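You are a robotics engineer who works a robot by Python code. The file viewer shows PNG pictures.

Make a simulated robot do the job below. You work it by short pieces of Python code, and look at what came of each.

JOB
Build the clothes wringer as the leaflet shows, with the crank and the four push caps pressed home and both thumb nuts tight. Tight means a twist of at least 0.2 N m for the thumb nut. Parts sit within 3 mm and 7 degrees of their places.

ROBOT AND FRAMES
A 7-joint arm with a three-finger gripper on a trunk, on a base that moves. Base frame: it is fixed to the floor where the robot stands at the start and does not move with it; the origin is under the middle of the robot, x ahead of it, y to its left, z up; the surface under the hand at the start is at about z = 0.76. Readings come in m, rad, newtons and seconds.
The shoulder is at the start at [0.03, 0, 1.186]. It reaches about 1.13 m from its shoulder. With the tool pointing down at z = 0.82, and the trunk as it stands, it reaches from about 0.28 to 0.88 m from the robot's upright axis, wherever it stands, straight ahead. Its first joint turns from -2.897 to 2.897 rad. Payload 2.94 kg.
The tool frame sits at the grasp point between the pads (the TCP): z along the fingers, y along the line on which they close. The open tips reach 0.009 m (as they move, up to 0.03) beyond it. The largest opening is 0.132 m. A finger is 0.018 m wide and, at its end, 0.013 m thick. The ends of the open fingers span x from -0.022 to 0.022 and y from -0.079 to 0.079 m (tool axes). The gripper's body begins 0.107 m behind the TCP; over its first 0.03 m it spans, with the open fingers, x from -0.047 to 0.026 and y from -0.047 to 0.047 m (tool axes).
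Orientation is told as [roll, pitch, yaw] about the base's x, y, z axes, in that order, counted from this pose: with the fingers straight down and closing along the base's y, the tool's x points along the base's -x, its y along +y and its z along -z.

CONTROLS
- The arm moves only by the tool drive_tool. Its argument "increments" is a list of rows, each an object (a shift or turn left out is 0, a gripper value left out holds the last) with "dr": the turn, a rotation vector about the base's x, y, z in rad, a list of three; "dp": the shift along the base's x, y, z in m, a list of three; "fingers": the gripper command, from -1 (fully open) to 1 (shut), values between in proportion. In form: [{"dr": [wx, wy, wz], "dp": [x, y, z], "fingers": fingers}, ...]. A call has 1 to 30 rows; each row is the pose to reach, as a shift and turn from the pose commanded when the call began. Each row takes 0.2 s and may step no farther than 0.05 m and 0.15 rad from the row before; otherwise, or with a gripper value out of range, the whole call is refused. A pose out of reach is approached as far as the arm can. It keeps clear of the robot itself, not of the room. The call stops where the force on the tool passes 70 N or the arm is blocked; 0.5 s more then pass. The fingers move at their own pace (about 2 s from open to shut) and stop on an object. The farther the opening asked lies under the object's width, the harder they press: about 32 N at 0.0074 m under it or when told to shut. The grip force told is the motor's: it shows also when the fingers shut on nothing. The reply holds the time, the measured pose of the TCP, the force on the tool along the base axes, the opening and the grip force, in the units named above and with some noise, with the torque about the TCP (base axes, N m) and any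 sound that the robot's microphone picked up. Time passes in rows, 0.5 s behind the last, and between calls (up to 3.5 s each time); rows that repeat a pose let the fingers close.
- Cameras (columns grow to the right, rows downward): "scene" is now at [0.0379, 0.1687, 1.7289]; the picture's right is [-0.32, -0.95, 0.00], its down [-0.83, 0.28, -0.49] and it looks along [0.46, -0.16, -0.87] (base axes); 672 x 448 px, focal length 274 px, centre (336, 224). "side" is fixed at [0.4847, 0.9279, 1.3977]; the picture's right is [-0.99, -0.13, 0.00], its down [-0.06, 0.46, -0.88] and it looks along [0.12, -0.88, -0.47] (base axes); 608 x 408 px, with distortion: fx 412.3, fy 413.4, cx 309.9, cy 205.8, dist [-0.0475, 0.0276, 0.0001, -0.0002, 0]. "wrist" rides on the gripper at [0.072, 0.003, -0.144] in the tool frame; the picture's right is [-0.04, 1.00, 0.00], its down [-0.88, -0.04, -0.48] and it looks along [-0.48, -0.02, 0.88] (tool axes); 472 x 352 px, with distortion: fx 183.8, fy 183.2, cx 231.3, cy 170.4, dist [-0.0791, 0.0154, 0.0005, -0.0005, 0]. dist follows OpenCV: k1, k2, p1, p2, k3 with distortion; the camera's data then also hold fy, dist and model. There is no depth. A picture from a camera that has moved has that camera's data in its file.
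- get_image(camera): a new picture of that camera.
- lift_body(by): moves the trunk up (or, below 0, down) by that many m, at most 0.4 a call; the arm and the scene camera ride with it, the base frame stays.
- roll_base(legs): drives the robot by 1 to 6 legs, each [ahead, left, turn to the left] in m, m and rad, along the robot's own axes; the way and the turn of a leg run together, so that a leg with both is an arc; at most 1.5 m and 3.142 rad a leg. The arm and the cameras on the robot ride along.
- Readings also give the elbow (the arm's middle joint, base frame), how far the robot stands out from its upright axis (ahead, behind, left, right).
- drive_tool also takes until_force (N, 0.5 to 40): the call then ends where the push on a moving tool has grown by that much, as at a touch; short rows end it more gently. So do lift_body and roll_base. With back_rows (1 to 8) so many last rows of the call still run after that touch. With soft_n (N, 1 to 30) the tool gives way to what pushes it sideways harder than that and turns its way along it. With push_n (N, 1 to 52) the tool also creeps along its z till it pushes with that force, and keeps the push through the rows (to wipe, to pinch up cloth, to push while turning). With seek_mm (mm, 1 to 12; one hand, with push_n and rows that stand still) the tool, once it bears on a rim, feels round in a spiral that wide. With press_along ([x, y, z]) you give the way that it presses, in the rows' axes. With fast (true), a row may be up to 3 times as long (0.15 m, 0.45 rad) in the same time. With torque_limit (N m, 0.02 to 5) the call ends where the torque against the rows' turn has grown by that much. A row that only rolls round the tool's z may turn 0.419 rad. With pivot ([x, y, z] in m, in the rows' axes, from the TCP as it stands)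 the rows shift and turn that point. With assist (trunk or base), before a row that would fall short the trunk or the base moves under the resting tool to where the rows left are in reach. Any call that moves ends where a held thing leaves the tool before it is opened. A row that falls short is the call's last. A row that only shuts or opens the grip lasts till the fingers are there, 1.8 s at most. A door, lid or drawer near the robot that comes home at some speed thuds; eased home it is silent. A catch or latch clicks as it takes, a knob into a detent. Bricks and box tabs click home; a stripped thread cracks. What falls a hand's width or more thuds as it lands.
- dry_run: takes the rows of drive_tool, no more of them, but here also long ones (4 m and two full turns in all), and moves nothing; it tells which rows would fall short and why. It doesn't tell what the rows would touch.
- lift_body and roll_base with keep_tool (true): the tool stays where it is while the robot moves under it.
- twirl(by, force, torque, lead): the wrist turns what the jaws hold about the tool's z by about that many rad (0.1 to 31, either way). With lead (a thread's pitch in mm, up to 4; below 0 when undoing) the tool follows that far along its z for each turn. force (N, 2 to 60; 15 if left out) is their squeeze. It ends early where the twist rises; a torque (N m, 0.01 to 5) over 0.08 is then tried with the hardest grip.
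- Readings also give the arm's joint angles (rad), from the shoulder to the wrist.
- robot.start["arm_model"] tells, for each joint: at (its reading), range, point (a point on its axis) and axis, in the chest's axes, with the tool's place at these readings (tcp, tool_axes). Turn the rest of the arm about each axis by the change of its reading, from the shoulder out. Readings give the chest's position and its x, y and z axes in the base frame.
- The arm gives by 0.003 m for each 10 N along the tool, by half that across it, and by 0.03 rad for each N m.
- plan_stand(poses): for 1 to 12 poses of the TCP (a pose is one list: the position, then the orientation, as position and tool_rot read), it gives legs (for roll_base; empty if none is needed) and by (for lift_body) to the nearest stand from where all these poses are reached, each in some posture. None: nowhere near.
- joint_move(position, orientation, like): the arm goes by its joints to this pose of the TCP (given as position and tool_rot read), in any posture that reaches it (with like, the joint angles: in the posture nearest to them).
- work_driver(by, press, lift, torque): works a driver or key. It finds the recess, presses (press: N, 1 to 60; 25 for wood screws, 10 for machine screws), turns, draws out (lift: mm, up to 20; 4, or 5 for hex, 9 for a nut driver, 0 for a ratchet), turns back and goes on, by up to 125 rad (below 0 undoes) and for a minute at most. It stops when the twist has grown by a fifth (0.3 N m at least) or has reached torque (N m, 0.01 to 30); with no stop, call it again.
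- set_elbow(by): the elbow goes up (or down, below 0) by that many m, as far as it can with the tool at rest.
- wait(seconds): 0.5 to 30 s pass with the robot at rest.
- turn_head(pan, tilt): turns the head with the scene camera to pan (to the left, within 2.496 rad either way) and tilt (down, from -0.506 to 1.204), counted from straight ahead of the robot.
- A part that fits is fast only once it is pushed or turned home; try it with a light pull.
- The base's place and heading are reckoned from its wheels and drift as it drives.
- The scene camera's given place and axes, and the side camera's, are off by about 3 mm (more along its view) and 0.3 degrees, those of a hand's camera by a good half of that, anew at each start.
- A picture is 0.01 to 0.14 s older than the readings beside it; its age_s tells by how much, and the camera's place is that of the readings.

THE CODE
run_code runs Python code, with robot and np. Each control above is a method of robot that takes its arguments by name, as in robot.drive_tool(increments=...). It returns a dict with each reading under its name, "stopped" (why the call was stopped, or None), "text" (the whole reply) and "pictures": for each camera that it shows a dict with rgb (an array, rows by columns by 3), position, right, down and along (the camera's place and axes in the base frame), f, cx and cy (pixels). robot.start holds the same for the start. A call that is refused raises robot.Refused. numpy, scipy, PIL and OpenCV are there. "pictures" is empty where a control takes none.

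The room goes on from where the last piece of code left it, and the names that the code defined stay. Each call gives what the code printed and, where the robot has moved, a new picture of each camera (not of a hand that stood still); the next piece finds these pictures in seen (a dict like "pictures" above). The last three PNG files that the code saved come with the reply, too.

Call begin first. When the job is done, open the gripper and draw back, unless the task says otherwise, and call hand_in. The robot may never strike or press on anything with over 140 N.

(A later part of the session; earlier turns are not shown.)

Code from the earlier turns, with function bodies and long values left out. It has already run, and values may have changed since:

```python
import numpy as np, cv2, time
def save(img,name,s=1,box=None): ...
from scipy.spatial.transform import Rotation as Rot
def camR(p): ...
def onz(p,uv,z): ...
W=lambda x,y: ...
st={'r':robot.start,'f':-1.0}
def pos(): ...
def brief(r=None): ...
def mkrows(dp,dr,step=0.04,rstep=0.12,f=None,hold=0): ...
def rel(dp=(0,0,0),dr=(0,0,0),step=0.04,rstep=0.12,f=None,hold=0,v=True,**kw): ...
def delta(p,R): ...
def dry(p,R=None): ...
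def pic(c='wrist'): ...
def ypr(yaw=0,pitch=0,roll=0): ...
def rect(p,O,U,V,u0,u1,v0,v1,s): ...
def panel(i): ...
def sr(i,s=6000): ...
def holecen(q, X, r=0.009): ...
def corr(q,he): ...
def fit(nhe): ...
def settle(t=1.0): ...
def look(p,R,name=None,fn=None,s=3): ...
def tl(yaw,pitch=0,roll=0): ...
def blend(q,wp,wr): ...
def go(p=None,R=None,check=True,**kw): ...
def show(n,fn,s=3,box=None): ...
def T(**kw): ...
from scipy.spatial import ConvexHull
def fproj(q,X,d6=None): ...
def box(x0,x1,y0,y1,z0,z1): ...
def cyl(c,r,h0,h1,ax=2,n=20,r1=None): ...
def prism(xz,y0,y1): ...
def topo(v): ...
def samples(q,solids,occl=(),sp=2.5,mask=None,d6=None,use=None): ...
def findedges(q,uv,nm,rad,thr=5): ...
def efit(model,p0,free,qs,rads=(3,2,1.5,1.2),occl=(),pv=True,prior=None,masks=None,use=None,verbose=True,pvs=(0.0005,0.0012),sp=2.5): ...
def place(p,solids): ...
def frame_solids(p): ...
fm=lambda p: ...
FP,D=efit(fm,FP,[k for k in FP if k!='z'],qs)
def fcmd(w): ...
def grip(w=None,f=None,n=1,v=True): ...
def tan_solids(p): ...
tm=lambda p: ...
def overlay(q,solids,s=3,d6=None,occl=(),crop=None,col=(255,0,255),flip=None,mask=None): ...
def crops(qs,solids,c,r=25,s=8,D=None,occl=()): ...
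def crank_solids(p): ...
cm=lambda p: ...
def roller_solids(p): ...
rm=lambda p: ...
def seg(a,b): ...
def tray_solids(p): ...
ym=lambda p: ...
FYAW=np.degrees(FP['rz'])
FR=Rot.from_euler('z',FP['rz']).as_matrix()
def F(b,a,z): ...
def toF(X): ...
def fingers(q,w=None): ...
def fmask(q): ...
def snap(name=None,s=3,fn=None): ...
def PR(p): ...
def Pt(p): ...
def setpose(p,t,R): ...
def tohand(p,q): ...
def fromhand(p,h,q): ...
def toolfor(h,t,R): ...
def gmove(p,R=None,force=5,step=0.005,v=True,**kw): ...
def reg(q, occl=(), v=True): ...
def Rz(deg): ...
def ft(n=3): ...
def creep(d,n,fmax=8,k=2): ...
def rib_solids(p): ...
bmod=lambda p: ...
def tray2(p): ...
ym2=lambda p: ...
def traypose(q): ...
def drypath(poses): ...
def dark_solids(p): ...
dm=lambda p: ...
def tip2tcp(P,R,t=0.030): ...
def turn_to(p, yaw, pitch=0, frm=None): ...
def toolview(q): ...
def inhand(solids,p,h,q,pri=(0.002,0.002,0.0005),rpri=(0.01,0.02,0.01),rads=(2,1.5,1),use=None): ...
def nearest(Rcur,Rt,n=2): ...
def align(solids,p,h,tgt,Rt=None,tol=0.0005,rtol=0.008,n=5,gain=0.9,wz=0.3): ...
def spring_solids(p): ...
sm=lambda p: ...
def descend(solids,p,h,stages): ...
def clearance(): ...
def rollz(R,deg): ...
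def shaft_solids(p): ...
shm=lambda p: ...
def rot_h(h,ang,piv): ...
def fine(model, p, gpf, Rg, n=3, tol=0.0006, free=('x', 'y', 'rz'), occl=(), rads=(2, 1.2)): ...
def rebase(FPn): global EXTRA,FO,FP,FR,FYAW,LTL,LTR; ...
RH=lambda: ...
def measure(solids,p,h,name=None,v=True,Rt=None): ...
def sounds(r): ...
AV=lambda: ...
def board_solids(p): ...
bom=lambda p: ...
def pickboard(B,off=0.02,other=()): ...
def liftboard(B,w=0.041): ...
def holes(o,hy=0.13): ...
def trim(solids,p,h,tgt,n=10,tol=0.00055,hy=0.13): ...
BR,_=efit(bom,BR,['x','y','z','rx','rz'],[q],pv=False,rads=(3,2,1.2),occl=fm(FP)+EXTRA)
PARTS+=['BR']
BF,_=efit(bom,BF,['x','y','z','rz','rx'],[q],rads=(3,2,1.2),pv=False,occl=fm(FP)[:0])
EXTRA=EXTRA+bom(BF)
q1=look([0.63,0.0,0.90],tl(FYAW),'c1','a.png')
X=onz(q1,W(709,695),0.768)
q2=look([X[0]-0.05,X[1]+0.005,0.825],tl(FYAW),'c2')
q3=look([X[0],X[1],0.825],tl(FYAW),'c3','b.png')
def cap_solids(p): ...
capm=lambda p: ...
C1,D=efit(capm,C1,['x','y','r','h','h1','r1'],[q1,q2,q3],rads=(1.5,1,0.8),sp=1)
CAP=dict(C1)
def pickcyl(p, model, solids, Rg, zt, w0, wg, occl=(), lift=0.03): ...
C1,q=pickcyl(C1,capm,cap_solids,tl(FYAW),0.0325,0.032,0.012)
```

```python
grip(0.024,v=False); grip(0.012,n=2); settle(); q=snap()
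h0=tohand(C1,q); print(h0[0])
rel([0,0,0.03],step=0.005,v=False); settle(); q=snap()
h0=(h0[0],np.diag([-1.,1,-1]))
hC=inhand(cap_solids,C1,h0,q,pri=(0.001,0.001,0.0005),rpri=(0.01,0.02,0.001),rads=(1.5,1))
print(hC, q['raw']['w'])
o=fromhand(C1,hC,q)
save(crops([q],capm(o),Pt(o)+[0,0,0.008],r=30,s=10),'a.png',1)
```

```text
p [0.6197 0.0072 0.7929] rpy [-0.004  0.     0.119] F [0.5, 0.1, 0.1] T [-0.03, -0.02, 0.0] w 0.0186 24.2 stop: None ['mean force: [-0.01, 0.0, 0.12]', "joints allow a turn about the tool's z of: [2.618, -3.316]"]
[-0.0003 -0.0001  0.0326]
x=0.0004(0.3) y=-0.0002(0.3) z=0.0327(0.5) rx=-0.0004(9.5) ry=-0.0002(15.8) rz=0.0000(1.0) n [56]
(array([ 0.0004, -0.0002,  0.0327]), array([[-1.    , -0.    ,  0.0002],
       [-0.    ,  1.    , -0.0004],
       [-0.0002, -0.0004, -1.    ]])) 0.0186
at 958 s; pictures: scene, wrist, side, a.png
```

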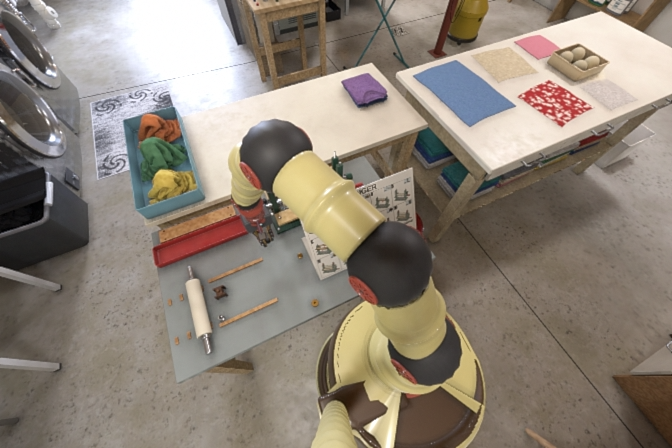

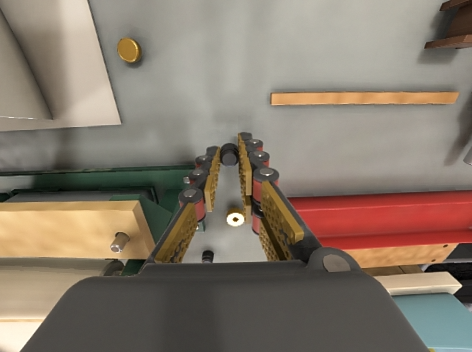

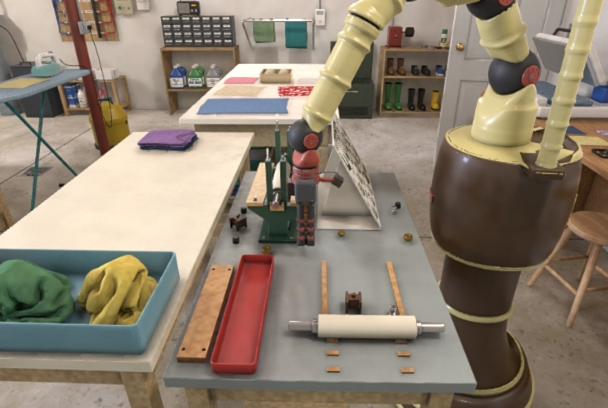

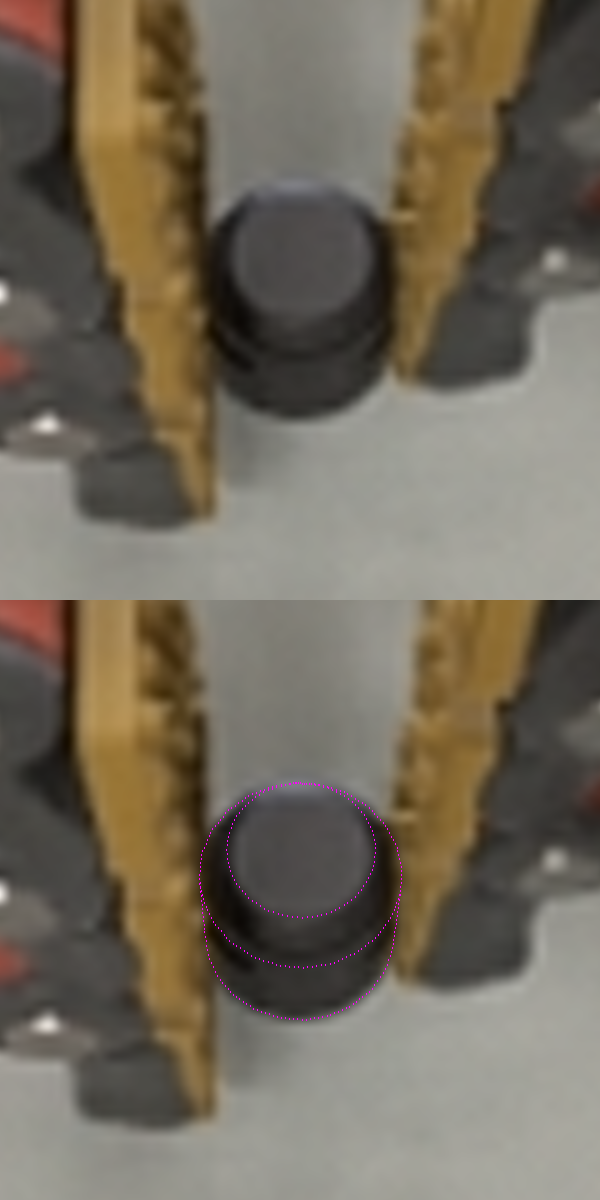

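```python
grip(f=1,v=False)
go([0.62,0.007,0.98],tl(FYAW),v=False)
go(F(-0.075,0.13,0.975),tl(FYAW),v=False)
qa,o=measure(cap_solids,C1,hC)
go(F(-0.06,0.13,0.975),tl(FYAW),v=False)
qb,o=measure(cap_solids,C1,hC)
pin=F(-0.06,0.13,0.887)
save(crops([qa,qb],fm(FP)+bom(BF)+capm(o),pin,r=35,s=10),'a.png',1)
print(FP)
```

```text
obj in frame [-0.0751  0.1288  0.9444] rot mrad [-3. -2. -3.] F [ 0.3 -0.  -0.4] T [-0.02 -0.04 -0.02]
obj in frame [-0.0592  0.1327  0.9421] rot mrad [ 5. -6.  4.] F [-0.2 -0.  -0.1] T [-0.02  0.01 -0.01]
{'x': np.float64(0.7242775259808911), 'y': np.float64(-0.18615576232903647), 'z': 0.759, 'rz': np.float64(0.11720581686323203), 'bw': 0.055, 'bl': 0.16, 'bh': 0.0105, 'a': np.float64(0.1301290710328166), 't': np.float64(0.01065164730297008), 'po': np.float64(0.026764018655334378), 'pi': np.float64(0.011350579047961922), 'zs': np.float64(0.09943414850518568), 'zt': np.float64(0.24116097030408176), 'ch': np.float64(0.0016805237119523885), 'cz': np.float64(0.006145097344814432), 'zb': np.float64(0.11170368206699845), 'bo': np.float64(0.08186578035181254), 'b1': np.float64(0.00912700000244223), 'b2': np.float64(0.050941120845480636), 'pb': np.float64(0.06001953861951361), 'pr': np.float64(0.0035494733049755748), 'zp': np.float64(0.13113918961977403), 'sb': np.float64(0.019795945575991618), 'sr': np.float64(0.0020864924186814334), 'zst': 0.273, 'dr': np.float64(0.002736293878087674), 'zd': np.float64(0.25241952620094366)}
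at 964 s; pictures: scene, wrist, side, a.png
```

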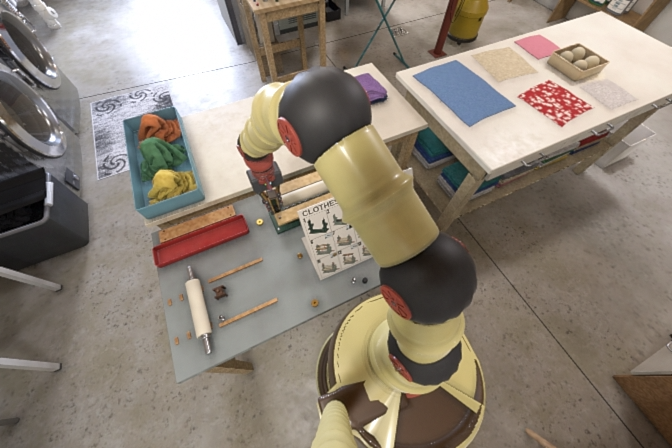

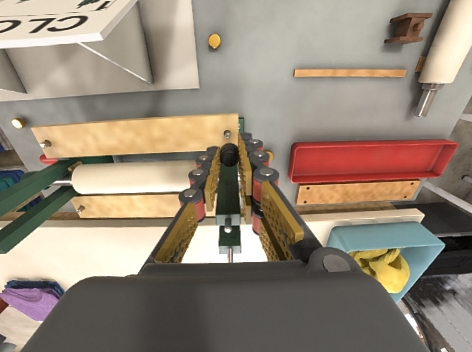

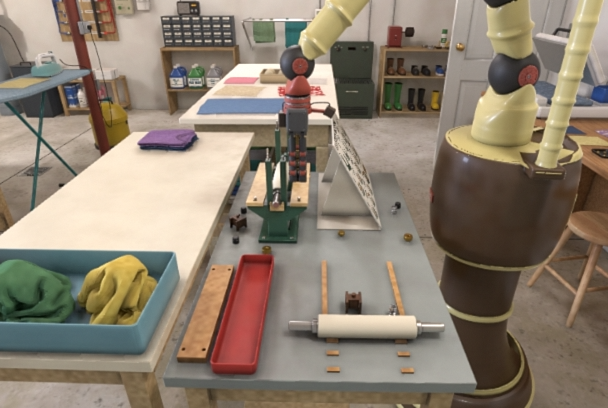

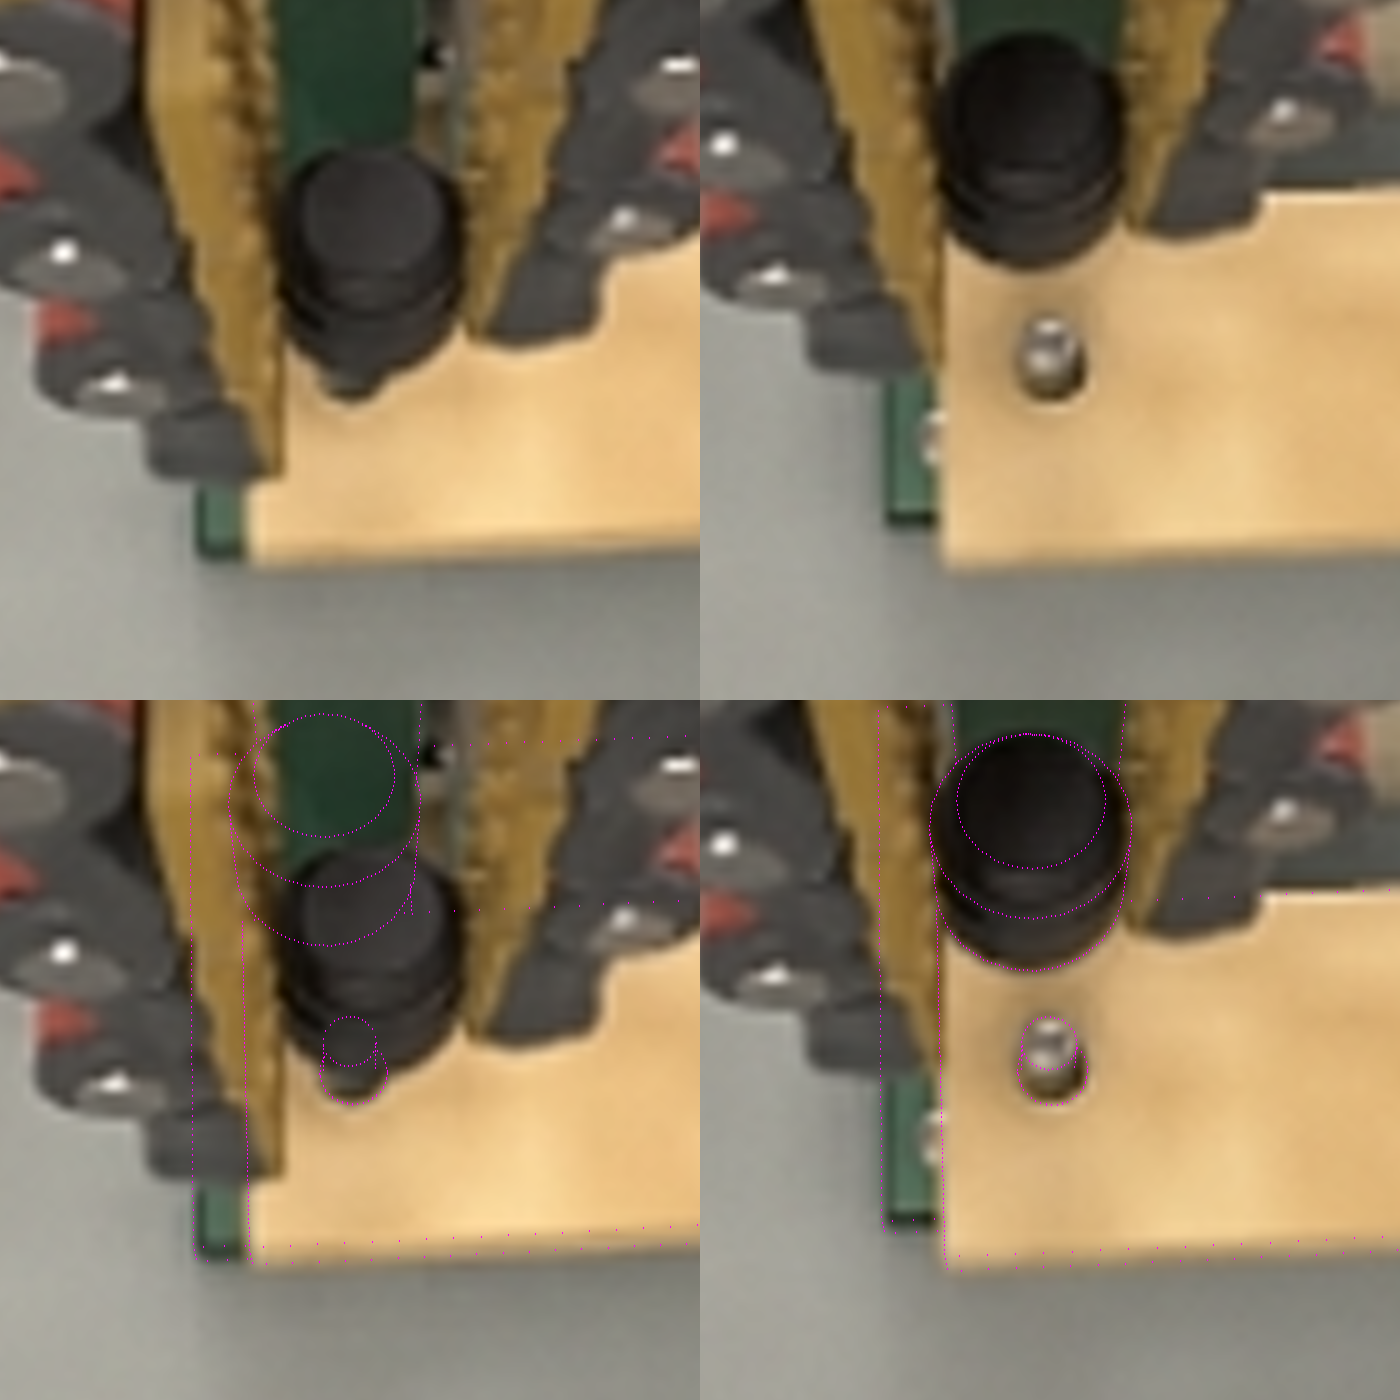

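```python
def reg(q,occl=(),v=True):
    mod=lambda p:fm(p)+REF()
    oc=[x for x in occl if not any(x.shape==y.shape and np.abs(x-y).max()<1e-6 for y in REF())]
    p,D=efit(mod,FP,[],[q],rads=(2.5,1.5,1.2),occl=oc,verbose=False,pvs=(0.0007,0.002))
    d=D[0]; q2=dict(q); q2.pop('_R',None); dR=Rot.from_rotvec(d[3:]).as_matrix()
    R=dR@camR(q); q2['position']=q['position']+d[:3]; q2['right'],q2['down'],q2['along']=R.T
    q2['R']=dR@q['R']; q2['tcp']=q2['position']+dR@(q['tcp']-q['position'])
    if v: print('reg dTCP mm',((q2['tcp']-q['tcp'])*1000).round(1),'mrad',(d[3:]*1000).round(1))
    return q2
REF=lambda:bom(BF)[:1]+bom(BR)[:1]
def overpin(p,solids,h,tgt,n=6,tol=0.0005,gain=0.7):
    tgt=np.array(tgt)
    for i in range(n+1):
        q,o=measure(solids,p,h); e=tgt-toF(Pt(o))
        if np.linalg.norm(e*[1,1,0.2])<tol or i==n: break
        r=rel(FR@(e*(gain if np.linalg.norm(e)<0.003 else 1)),v=False,step=0.004,**(dict(until_force=3) if np.linalg.norm(e)>0.003 else {}))
        if r['stopped']: q,o=measure(solids,p,h); break
    return q,o
q,o=overpin(C1,cap_solids,hC,[-0.06,0.1301,0.91],n=1)
q,o=overpin(C1,cap_solids,hC,[-0.06,0.1301,0.895])
save(overlay(q,fm(FP)+bom(BF)+capm(o),3),'a.png',1)
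```

```text
obj in frame [-0.0596  0.1327  0.9426] rot mrad [ 5. -5.  5.] F [ 0.  -0.2  0.1] T [0.   0.04 0.01]
obj in frame [-0.0595  0.1315  0.9106] rot mrad [ 4. -5.  6.] F [-0.2  0.  -0.1] T [-0.01 -0.03 -0.03]
obj in frame [-0.0595  0.1315  0.9106] rot mrad [ 4. -5.  6.] F [-0.1 -0.1 -0.2] T [ 0.03  0.02 -0.07]
obj in frame [-0.06    0.1294  0.8941] rot mrad [ 4. -6.  6.] F [-0.1 -0.2  0.1] T [-0.03 -0.02 -0.02]
obj in frame [-0.0601  0.1298  0.8942] rot mrad [ 4. -6.  6.] F [ 0.1  0.4 -0.2] T [ 0.03 -0.04  0.01]
at 972 s; pictures: scene, wrist, side, a.png
```

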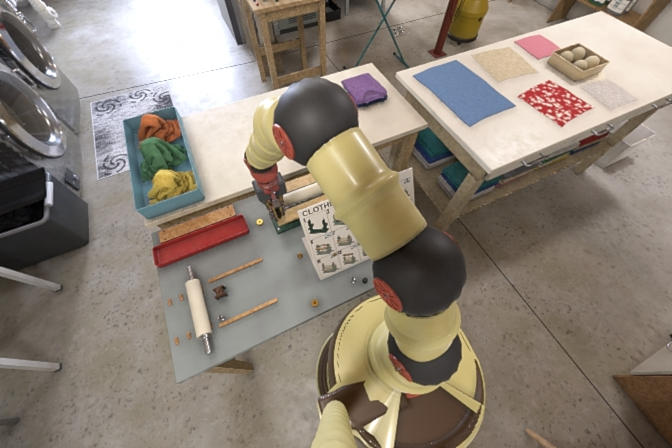

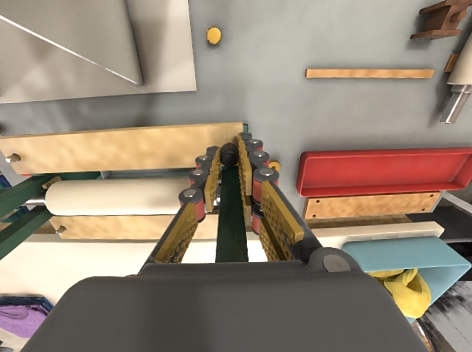

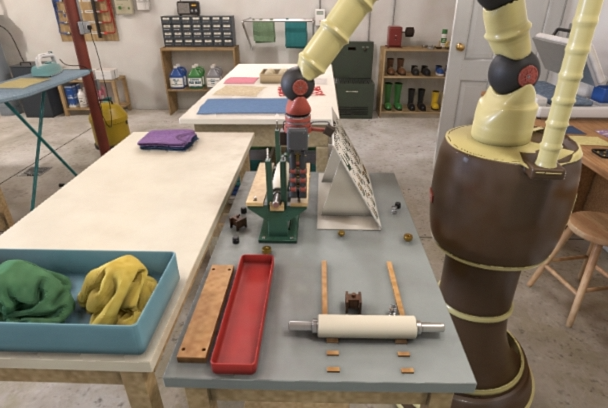

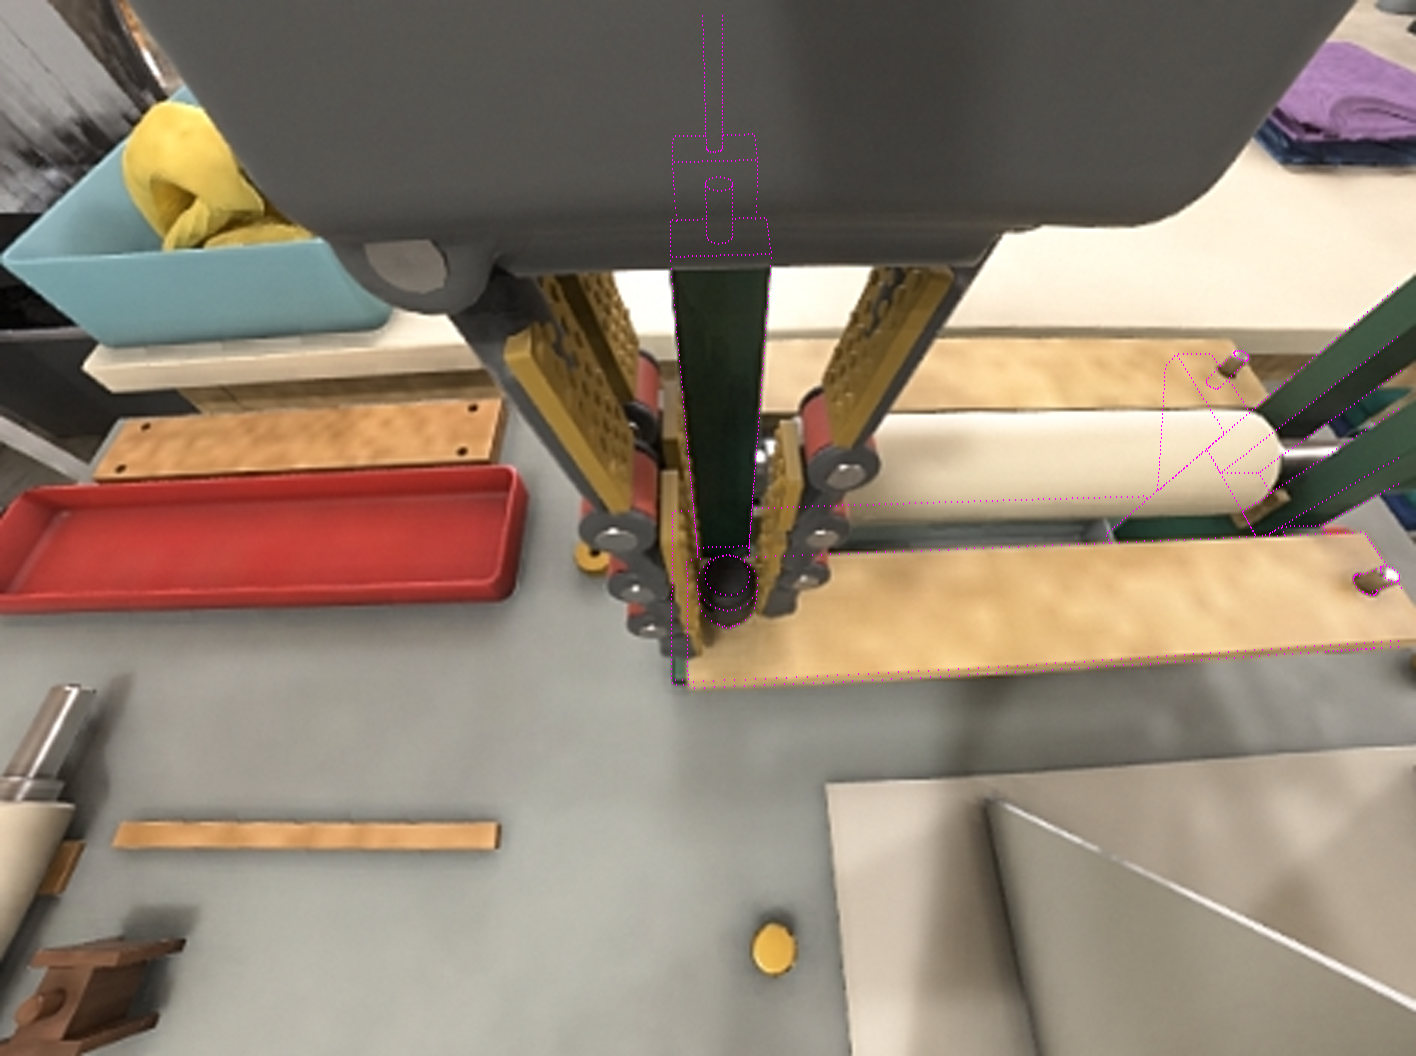

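```python
def push(solids,p,h,n,fmax,d=0.001,zmin=0.87):
    for i in range(n):
        r=rel([0,0,-d],v=False); s=sounds(r)
        q,o=measure(solids,p,h); s2=sounds(st['r'])
        if s or s2: print('SOUND',s,s2)
        f=np.array(st['r']['mean force'])
        if np.linalg.norm(f)>fmax or o['z']<zmin: break
    return q,o
q,o=push(cap_solids,C1,hC,16,8,zmin=0.8805)
```

```text
obj in frame [-0.0601  0.1298  0.8942] rot mrad [ 4. -6.  6.] F [-0.2  0.1 -0.2] T [0.02 0.01 0.01]
obj in frame [-0.0602  0.1302  0.8932] rot mrad [ 4. -5.  6.] F [-0.1  0.  -0.2] T [ 0.01 -0.06  0.  ]
obj in frame [-0.06    0.1309  0.8919] rot mrad [ 4. -5.  6.] F [ 0.   0.  -0.1] T [0.02 0.03 0.01]
obj in frame [-0.0606  0.1303  0.8912] rot mrad [ 5. -5.  6.] F [ 0.4 -0.1  0.1] T [-0.03 -0.02 -0.02]
obj in frame [-0.0598  0.1302  0.8901] rot mrad [ 4. -6.  6.] F [ 0. -0.  0.] T [ 0.    0.   -0.01]
obj in frame [-0.06    0.1306  0.8893] rot mrad [ 5. -5.  6.] F [ 0.  -0.4 -0.5] T [-0.03  0.    0.04]
obj in frame [-0.0602  0.1306  0.8882] rot mrad [ 3. -6.  6.] F [ 0.  -1.1  0.1] T [-0.08 -0.   -0.01]
obj in frame [-0.0599  0.1303  0.8866] rot mrad [ 5. -5.  6.] F [-0.5 -0.2 -0.2] T [-0.04  0.01 -0.01]
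obj in frame [-0.0598  0.1302  0.8861] rot mrad [ 5. -3.  6.] F [-1.4  0.   0. ] T [-0.01  0.06 -0.02]
obj in frame [-0.06    0.1305  0.8854] rot mrad [ 6. -5.  6.] F [-0.8 -0.4  0.1] T [-0.03  0.   -0.03]
obj in frame [-0.0598  0.13    0.8839] rot mrad [ 5. -3.  6.] F [-1.8  0.2  0.3] T [ 0.01  0.05 -0.01]
obj in frame [-0.0598  0.1304  0.883 ] rot mrad [ 4. -5.  6.] F [-0.8 -0.1  0.2] T [-0.03  0.05 -0.02]
obj in frame [-0.0596  0.1302  0.882 ] rot mrad [ 4. -3.  6.] F [-1.8 -0.1  0.2] T [-0.03  0.04 -0.01]
obj in frame [-0.0597  0.1302  0.8817] rot mrad [ 5. -2.  6.] F [-2.9 -0.1  0.7] T [0.   0.03 0.  ]
obj in frame [-0.0597  0.1302  0.8817] rot mrad [ 5. -2.  6.] F [-3.4  0.2  2.1] T [-0.05  0.13  0.02]
obj in frame [-0.0597  0.1302  0.8816] rot mrad [ 3. -3.  6.] F [-2.3 -1.1  4. ] T [-0.06  0.12  0.01]
at 992 s; pictures: scene, wrist, side
```

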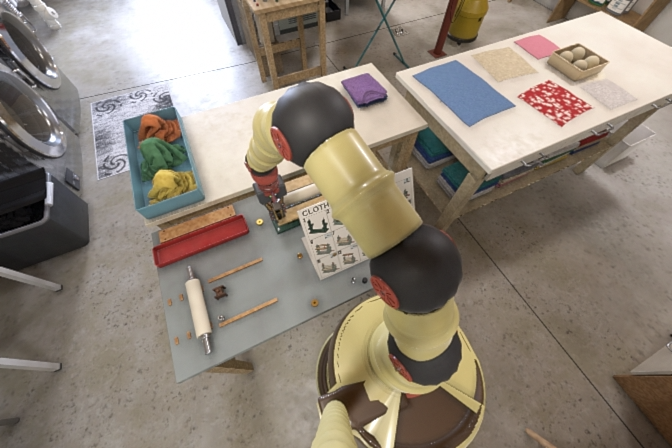

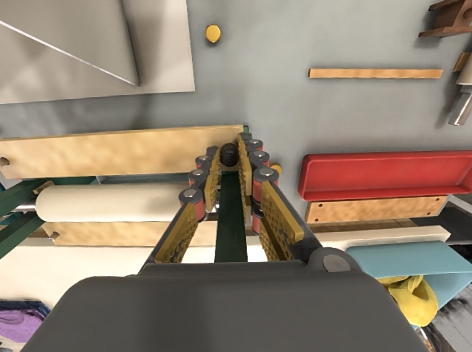

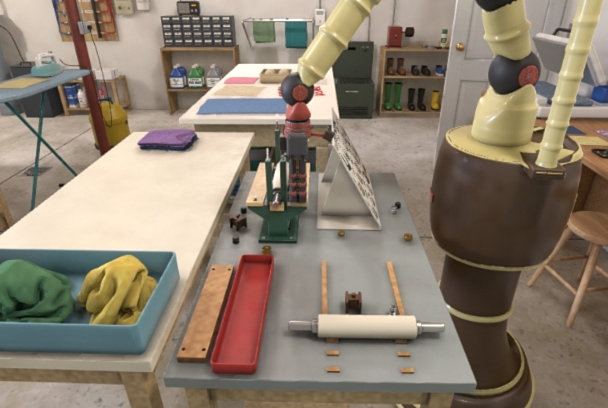

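```python
rel(FR@[-0.0007,0,0],v=False)
q,o=push(cap_solids,C1,hC,8,19,zmin=0.878)
h2=inhand(cap_solids,C1,hC,q,pri=(0.0003,0.0003,0.003),rpri=(0.01,0.01,0.001),rads=(1.5,1))
save(crops([q],fm(FP)+bom(BF)+capm(o),Pt(o),r=35,s=10),'a.png',1)
```

```text
obj in frame [-0.0597  0.1302  0.8815] rot mrad [ 1. -5.  6.] F [-1.8 -2.4  8. ] T [-0.1   0.06  0.02]
obj in frame [-0.0598  0.1303  0.8815] rot mrad [ 6. -4.  6.] F [-2.9  0.4 10. ] T [-0.    0.15  0.01]
SOUND ['heard: snap'] []
obj in frame [-0.0598  0.1303  0.8813] rot mrad [ 5. -2.  6.] F [-3.4 -0.4 10.3] T [-0.05  0.17  0.01]
obj in frame [-0.0598  0.1303  0.8813] rot mrad [ 5. -4.  7.] F [-3.6  0.1 12.9] T [-0.01  0.17  0.01]
obj in frame [-0.0598  0.1303  0.8814] rot mrad [ 4. -2.  5.] F [-4.9 -1.5 15.7] T [-0.07  0.19 -0.04]
obj in frame [-0.0596  0.1303  0.8809] rot mrad [ 4. -5.  5.] F [-3.5 -1.3 16.6] T [-0.03  0.16 -0.02]
obj in frame [-0.0593  0.1303  0.8795] rot mrad [ 5. -5.  5.] F [-3.3 -0.9 17.3] T [-0.08  0.15 -0.05]
obj in frame [-0.059   0.1303  0.8784] rot mrad [ 5. -3.  5.] F [-3.6 -1.  18.3] T [-0.08  0.17 -0.01]
x=0.0004(0.3) y=-0.0002(0.2) z=0.0307(0.7) rx=0.0009(9.6) ry=0.0017(9.8) rz=-0.0000(1.0) n [56]
at 1001 s; pictures: scene, wrist, side, a.png
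```

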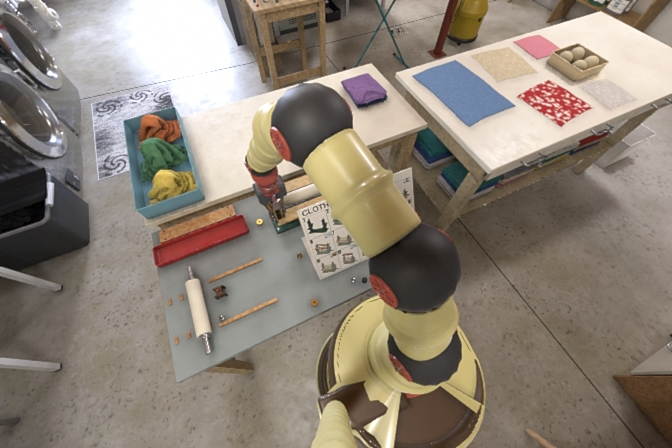

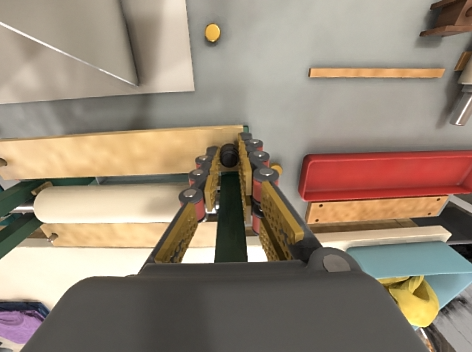

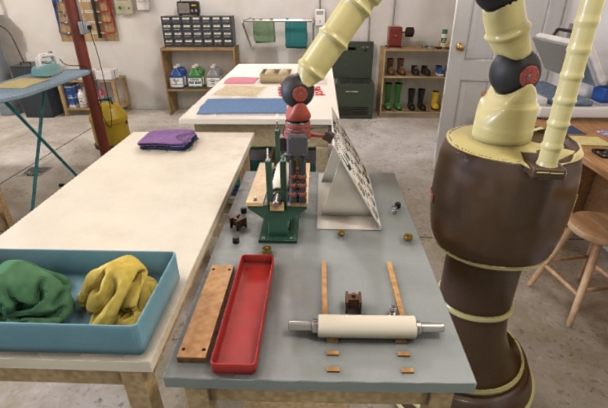

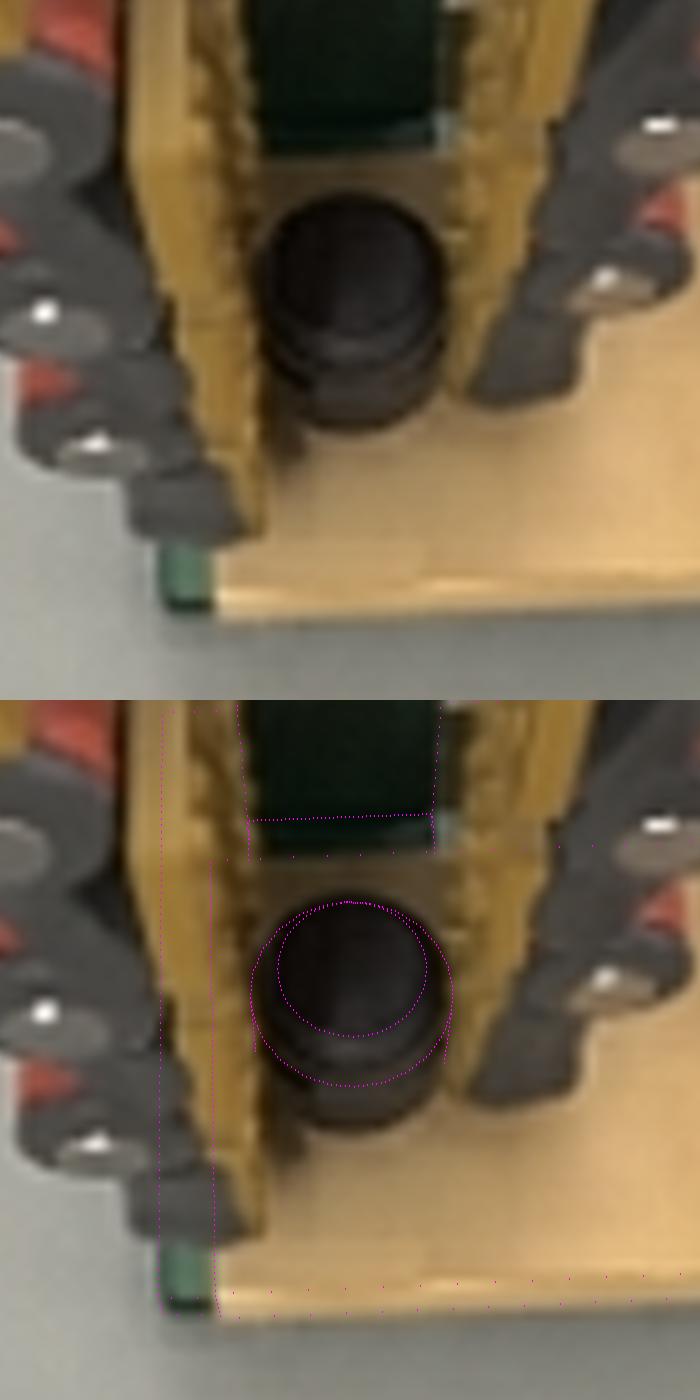

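```python
def pulltest(fp=3,n=16):
    f,t=ft(1)
    for i in range(n):
        d=0.002 if f[2]>6 else 0.001
        rel([0,0,d],v=False); f,t=ft(1); print('z %.4f'%pos()[2],f.round(1),sounds(st['r']))
        if f[2]<-fp: return True
    return False
ok=pulltest(); print(ok)
rel([0,0,-0.001],v=False)
grip(0.03,n=2); print(ft(1))
r=rel([0,0,0.06],step=0.005,until_force=4,v=False)
settle(); q=reg(snap(),occl=EXTRA)
K1=dict(CAP); K1.update(zip('xyz',F(-0.06,0.13,0.881)))
K1,_=efit(capm,K1,['x','y','z'],[q],rads=(1.5,1),pv=False,sp=1,prior=dict(x=.0004,y=.0004)); print(toF(Pt(K1)))
save(crops([q],fm(FP)+bom(BF)+capm(K1),Pt(K1),r=35,s=10),'a.png',1)
```

```text
z 0.9118 [-2.9 -1.2 15. ] []
z 0.9118 [-1.8 -0.8 10.2] []
z 0.9121 [-0.9 -0.9  6.1] []
z 0.9121 [-1.8 -1.4  1.8] []
z 0.9120 [ 0.2 -2.4 -0.8] []
z 0.9120 [ 2.4  0.7 -6.6] []
True
p [ 0.6495 -0.0637  0.9124] rpy [-0.001 -0.001  0.12 ] F [0.9, -0.1, 1.0] T [0.01, -0.01, 0.01] w 0.0297 0.1 stop: None ['mean force: [0.7, -0.03, -0.67]', "joints allow a turn about the tool's z of: [2.793, -3.142]"]
(array([ 0.0175, -0.0222, -0.31  ]), array([-0.0064,  0.031 , -0.01  ]))
reg dTCP mm [-0.6 -0.7 -0. ] mrad [-2.1 -0.9  0.7]
x=0.6494(0.4) y=-0.0640(0.2) z=0.8812(1.2) n [113]
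[-0.0601  0.13    0.8812]
at 1013 s; pictures: scene, wrist, side, a.png
```

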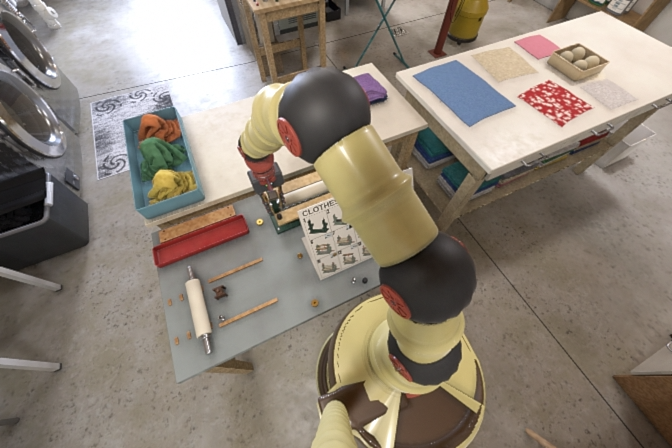

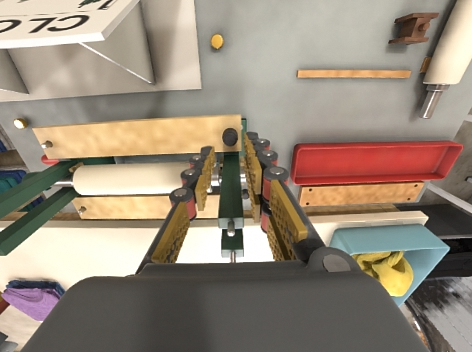

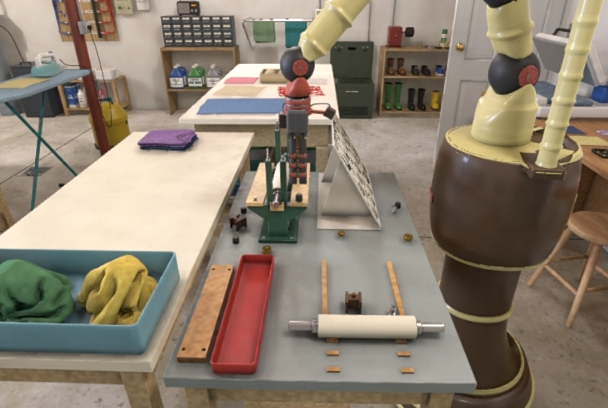

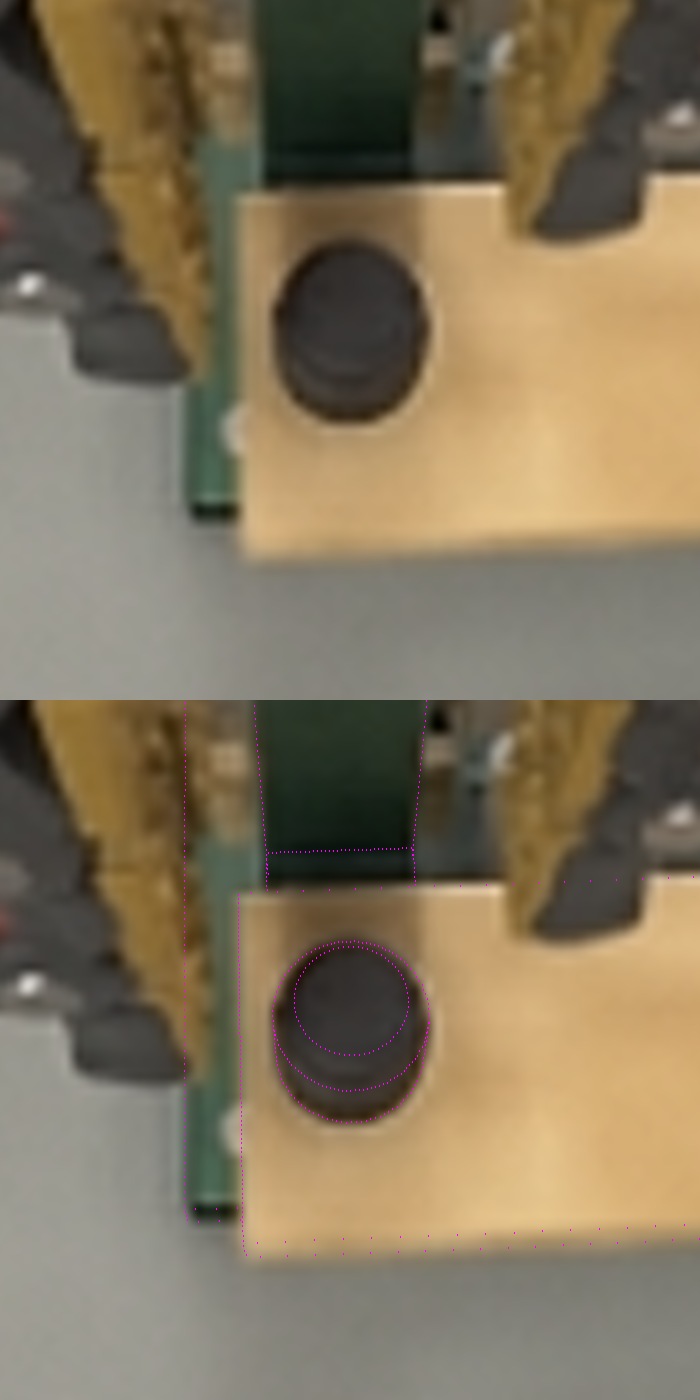

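```python
EXTRA=EXTRA+capm(K1); PARTS.append('K1')
go(F(-0.06,0.13,1.10),tl(FYAW),v=False)
print(st['r']['text'])
```

```text
clock: 1014.4
position: [0.6486, -0.0648, 1.101]
tool_rot: [0.006, -0.004, 0.122]
wrist_force: [0.3, 0.1, -0.6]
wrist_torque: [-0.02, -0.02, -0.03]
gripper_width: 0.0297
gripper_force: 0.1
joint angles: [-0.332, 0.216, 0.459, 1.506, 0.005, 0.951, 0.211]
elbow: [0.3016, -0.1886, 1.5777]
joints allow a turn about the tool's z of: [2.793, -3.142]
trunk travel left (down, up): [-0.271, 0.269]
robot x, y, heading: [0.0657, -0.2597, 0.003]
stands out: [0.646, 0.289, 0.278, 0.27]
chest position: [0.068, -0.2592, 1.2075]
chest axes: [[1.0, 0.0045, -0.0039], [-0.0045, 1.0, -0.0021], [0.0039, 0.0021, 1.0]]
head pan, tilt: [-0.328, 1.061]
at 1014 s; pictures: scene, wrist, side
```

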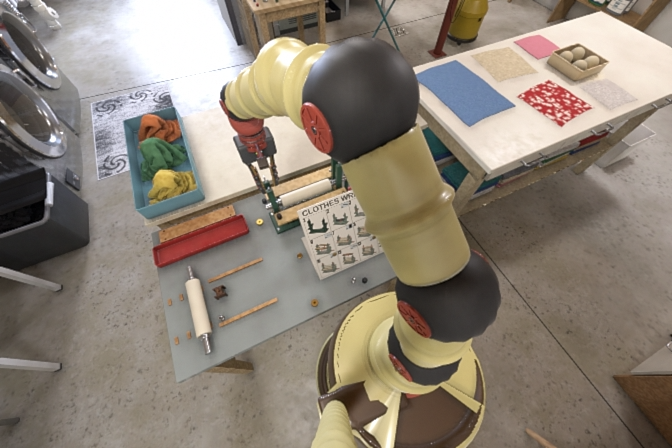

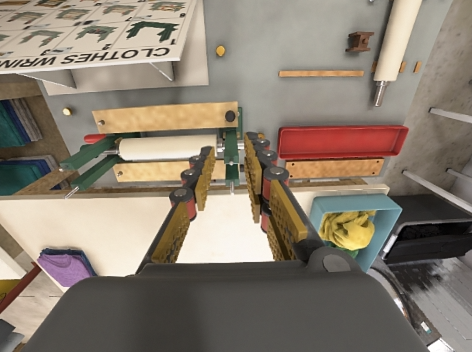

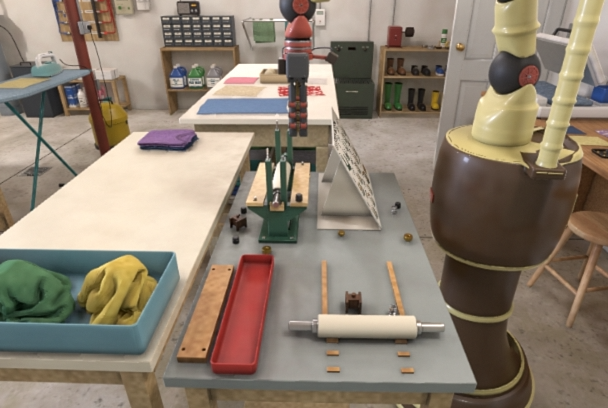

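```python
turn_to(F(0.12,0.15,1.10),FYAW-150,frm=FYAW)
q1=look(F(0.12,0.15,0.96),tl(FYAW-150),'d1','a.png'); clearance()
```

```text
forearm axis to leaflet top 0.303, hand axis 0.279 joints [-0.309, 0.822, 0.333, 0.953, 0.005, 1.028, 2.81]
at 1022 s; pictures: scene, wrist, side, a.png
```

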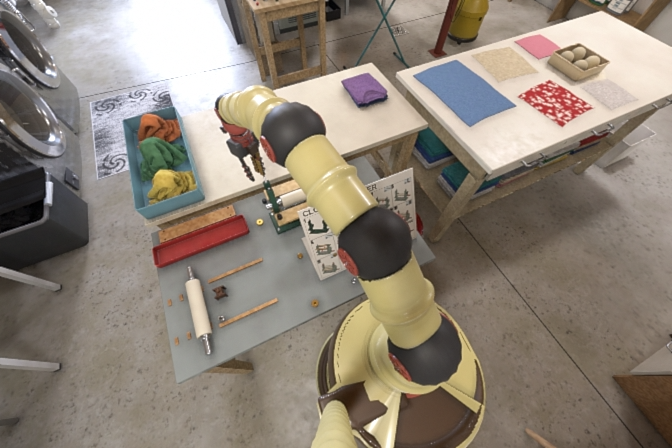

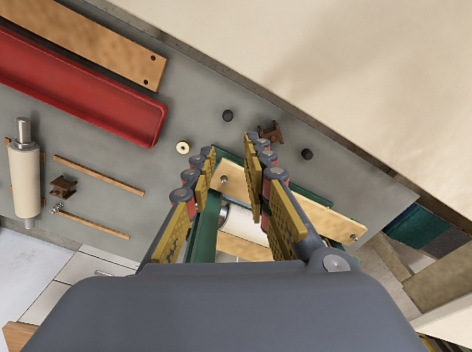

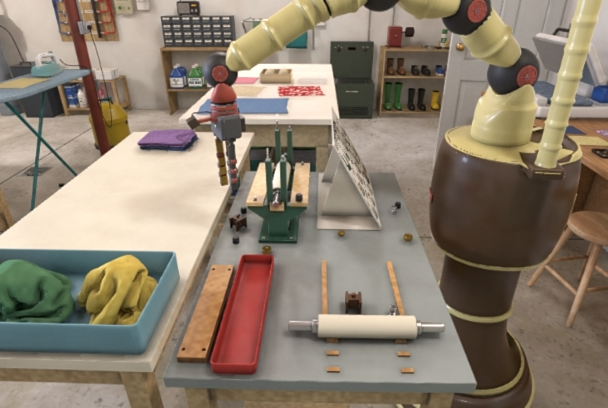

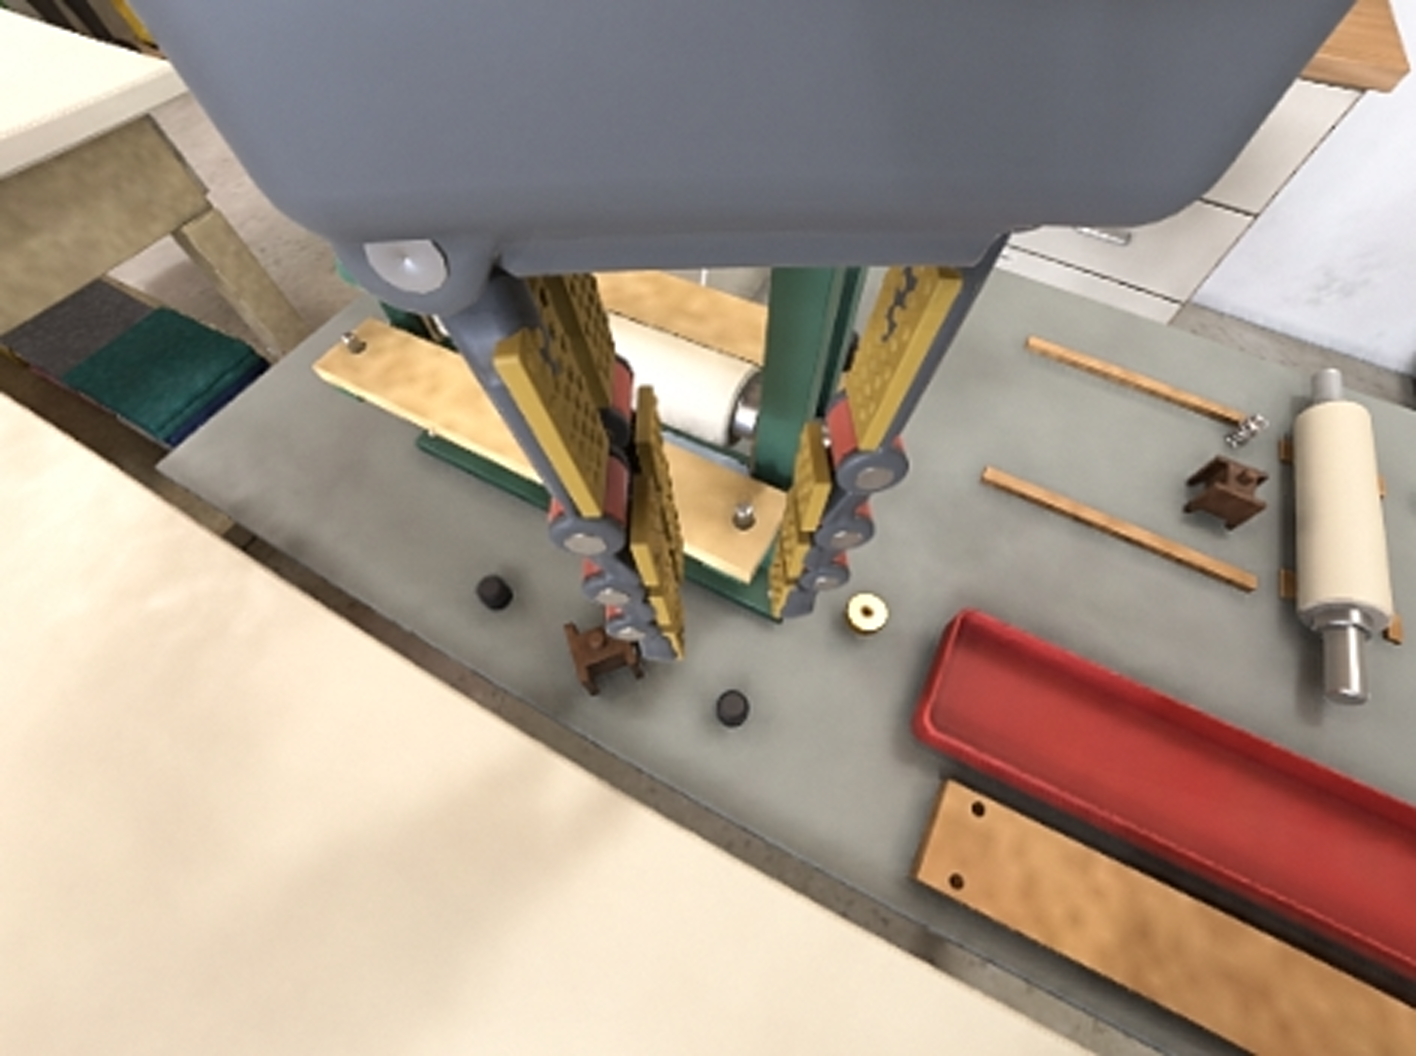

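```python
def hand_solids(w):
    so=fingers(dict(R=np.eye(3),tcp=np.zeros(3)),w)
    return so+[box(-0.047,0.026,-0.047,0.047,-0.137,-0.107),box(-0.05,0.05,-0.05,0.05,-0.27,-0.137),box(0.026,0.092,-0.022,0.022,-0.165,-0.128)]
def surfpts(v,d=0.002):
    H=ConvexHull(v); out=[]
    for s in H.simplices:
        a,b,c=v[s]; n=int(max(np.linalg.norm(b-a),np.linalg.norm(c-a),np.linalg.norm(c-b))/d)+1
        i,j=np.meshgrid(np.arange(n+1),np.arange(n+1)); m=i+j<=n
        out.append(a+np.outer(i[m]/n,b-a)+np.outer(j[m]/n,c-a))
    return np.vstack(out)
def gap(p,R,w,solids=None):
    solids=fm(FP)+EXTRA if solids is None else solids
    eqs=[ConvexHull(v).equations for v in solids]; res=[]
    for v in hand_solids(w):
        P_=surfpts(v,0.003)@R.T+p
        res.append(min((P_@e[:,:3].T+e[:,3]).max(1).min() for e in eqs))
    return dict(zip(['two','thumb','two_up','thumb_up','palm','body','cam'],(np.array(res)*1000).round(0).tolist()))
X2=onz(q1,W(732,709),0.77); X3=onz(q1,W(493,592),0.77); print(toF(X2),toF(X3))
for X in(X2,X3): print(gap([X[0],X[1],0.7925],tl(FYAW-140),0.032))
for a in(0.13,-0.13):
    for y in(-20,-30,-40): print(a,y,gap(F(0.06,a,0.912),tl(FYAW+y),0.03))
print(gap(F(-0.06,-0.13,0.912),tl(FYAW),0.03))
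```

```text
[0.1199 0.157  0.77  ] [ 0.1267 -0.0185  0.77  ]
{'two': 27.0, 'thumb': 24.0, 'two_up': 27.0, 'thumb_up': 18.0, 'palm': 13.0, 'body': 23.0, 'cam': 43.0}
{'two': 34.0, 'thumb': 27.0, 'two_up': 34.0, 'thumb_up': 2.0, 'palm': 19.0, 'body': 48.0, 'cam': 48.0}
0.13 -20 {'two': 0.0, 'thumb': 0.0, 'two_up': 15.0, 'thumb_up': 11.0, 'palm': 10.0, 'body': 17.0, 'cam': 8.0}
0.13 -30 {'two': 0.0, 'thumb': 0.0, 'two_up': 19.0, 'thumb_up': 8.0, 'palm': 7.0, 'body': 17.0, 'cam': 8.0}
0.13 -40 {'two': 0.0, 'thumb': 0.0, 'two_up': 24.0, 'thumb_up': 4.0, 'palm': 3.0, 'body': 17.0, 'cam': 8.0}
-0.13 -20 {'two': 1.0, 'thumb': 1.0, 'two_up': 15.0, 'thumb_up': 11.0, 'palm': 10.0, 'body': 17.0, 'cam': 8.0}
-0.13 -30 {'two': 1.0, 'thumb': 1.0, 'two_up': 19.0, 'thumb_up': 8.0, 'palm': 7.0, 'body': 17.0, 'cam': 8.0}
-0.13 -40 {'two': 1.0, 'thumb': 1.0, 'two_up': 24.0, 'thumb_up': 4.0, 'palm': 3.0, 'body': 17.0, 'cam': 8.0}
{'two': 1.0, 'thumb': 1.0, 'two_up': 8.0, 'thumb_up': 20.0, 'palm': 8.0, 'body': 27.0, 'cam': 59.0}
at 1022 s; pictures: none, as the robot has not moved
```

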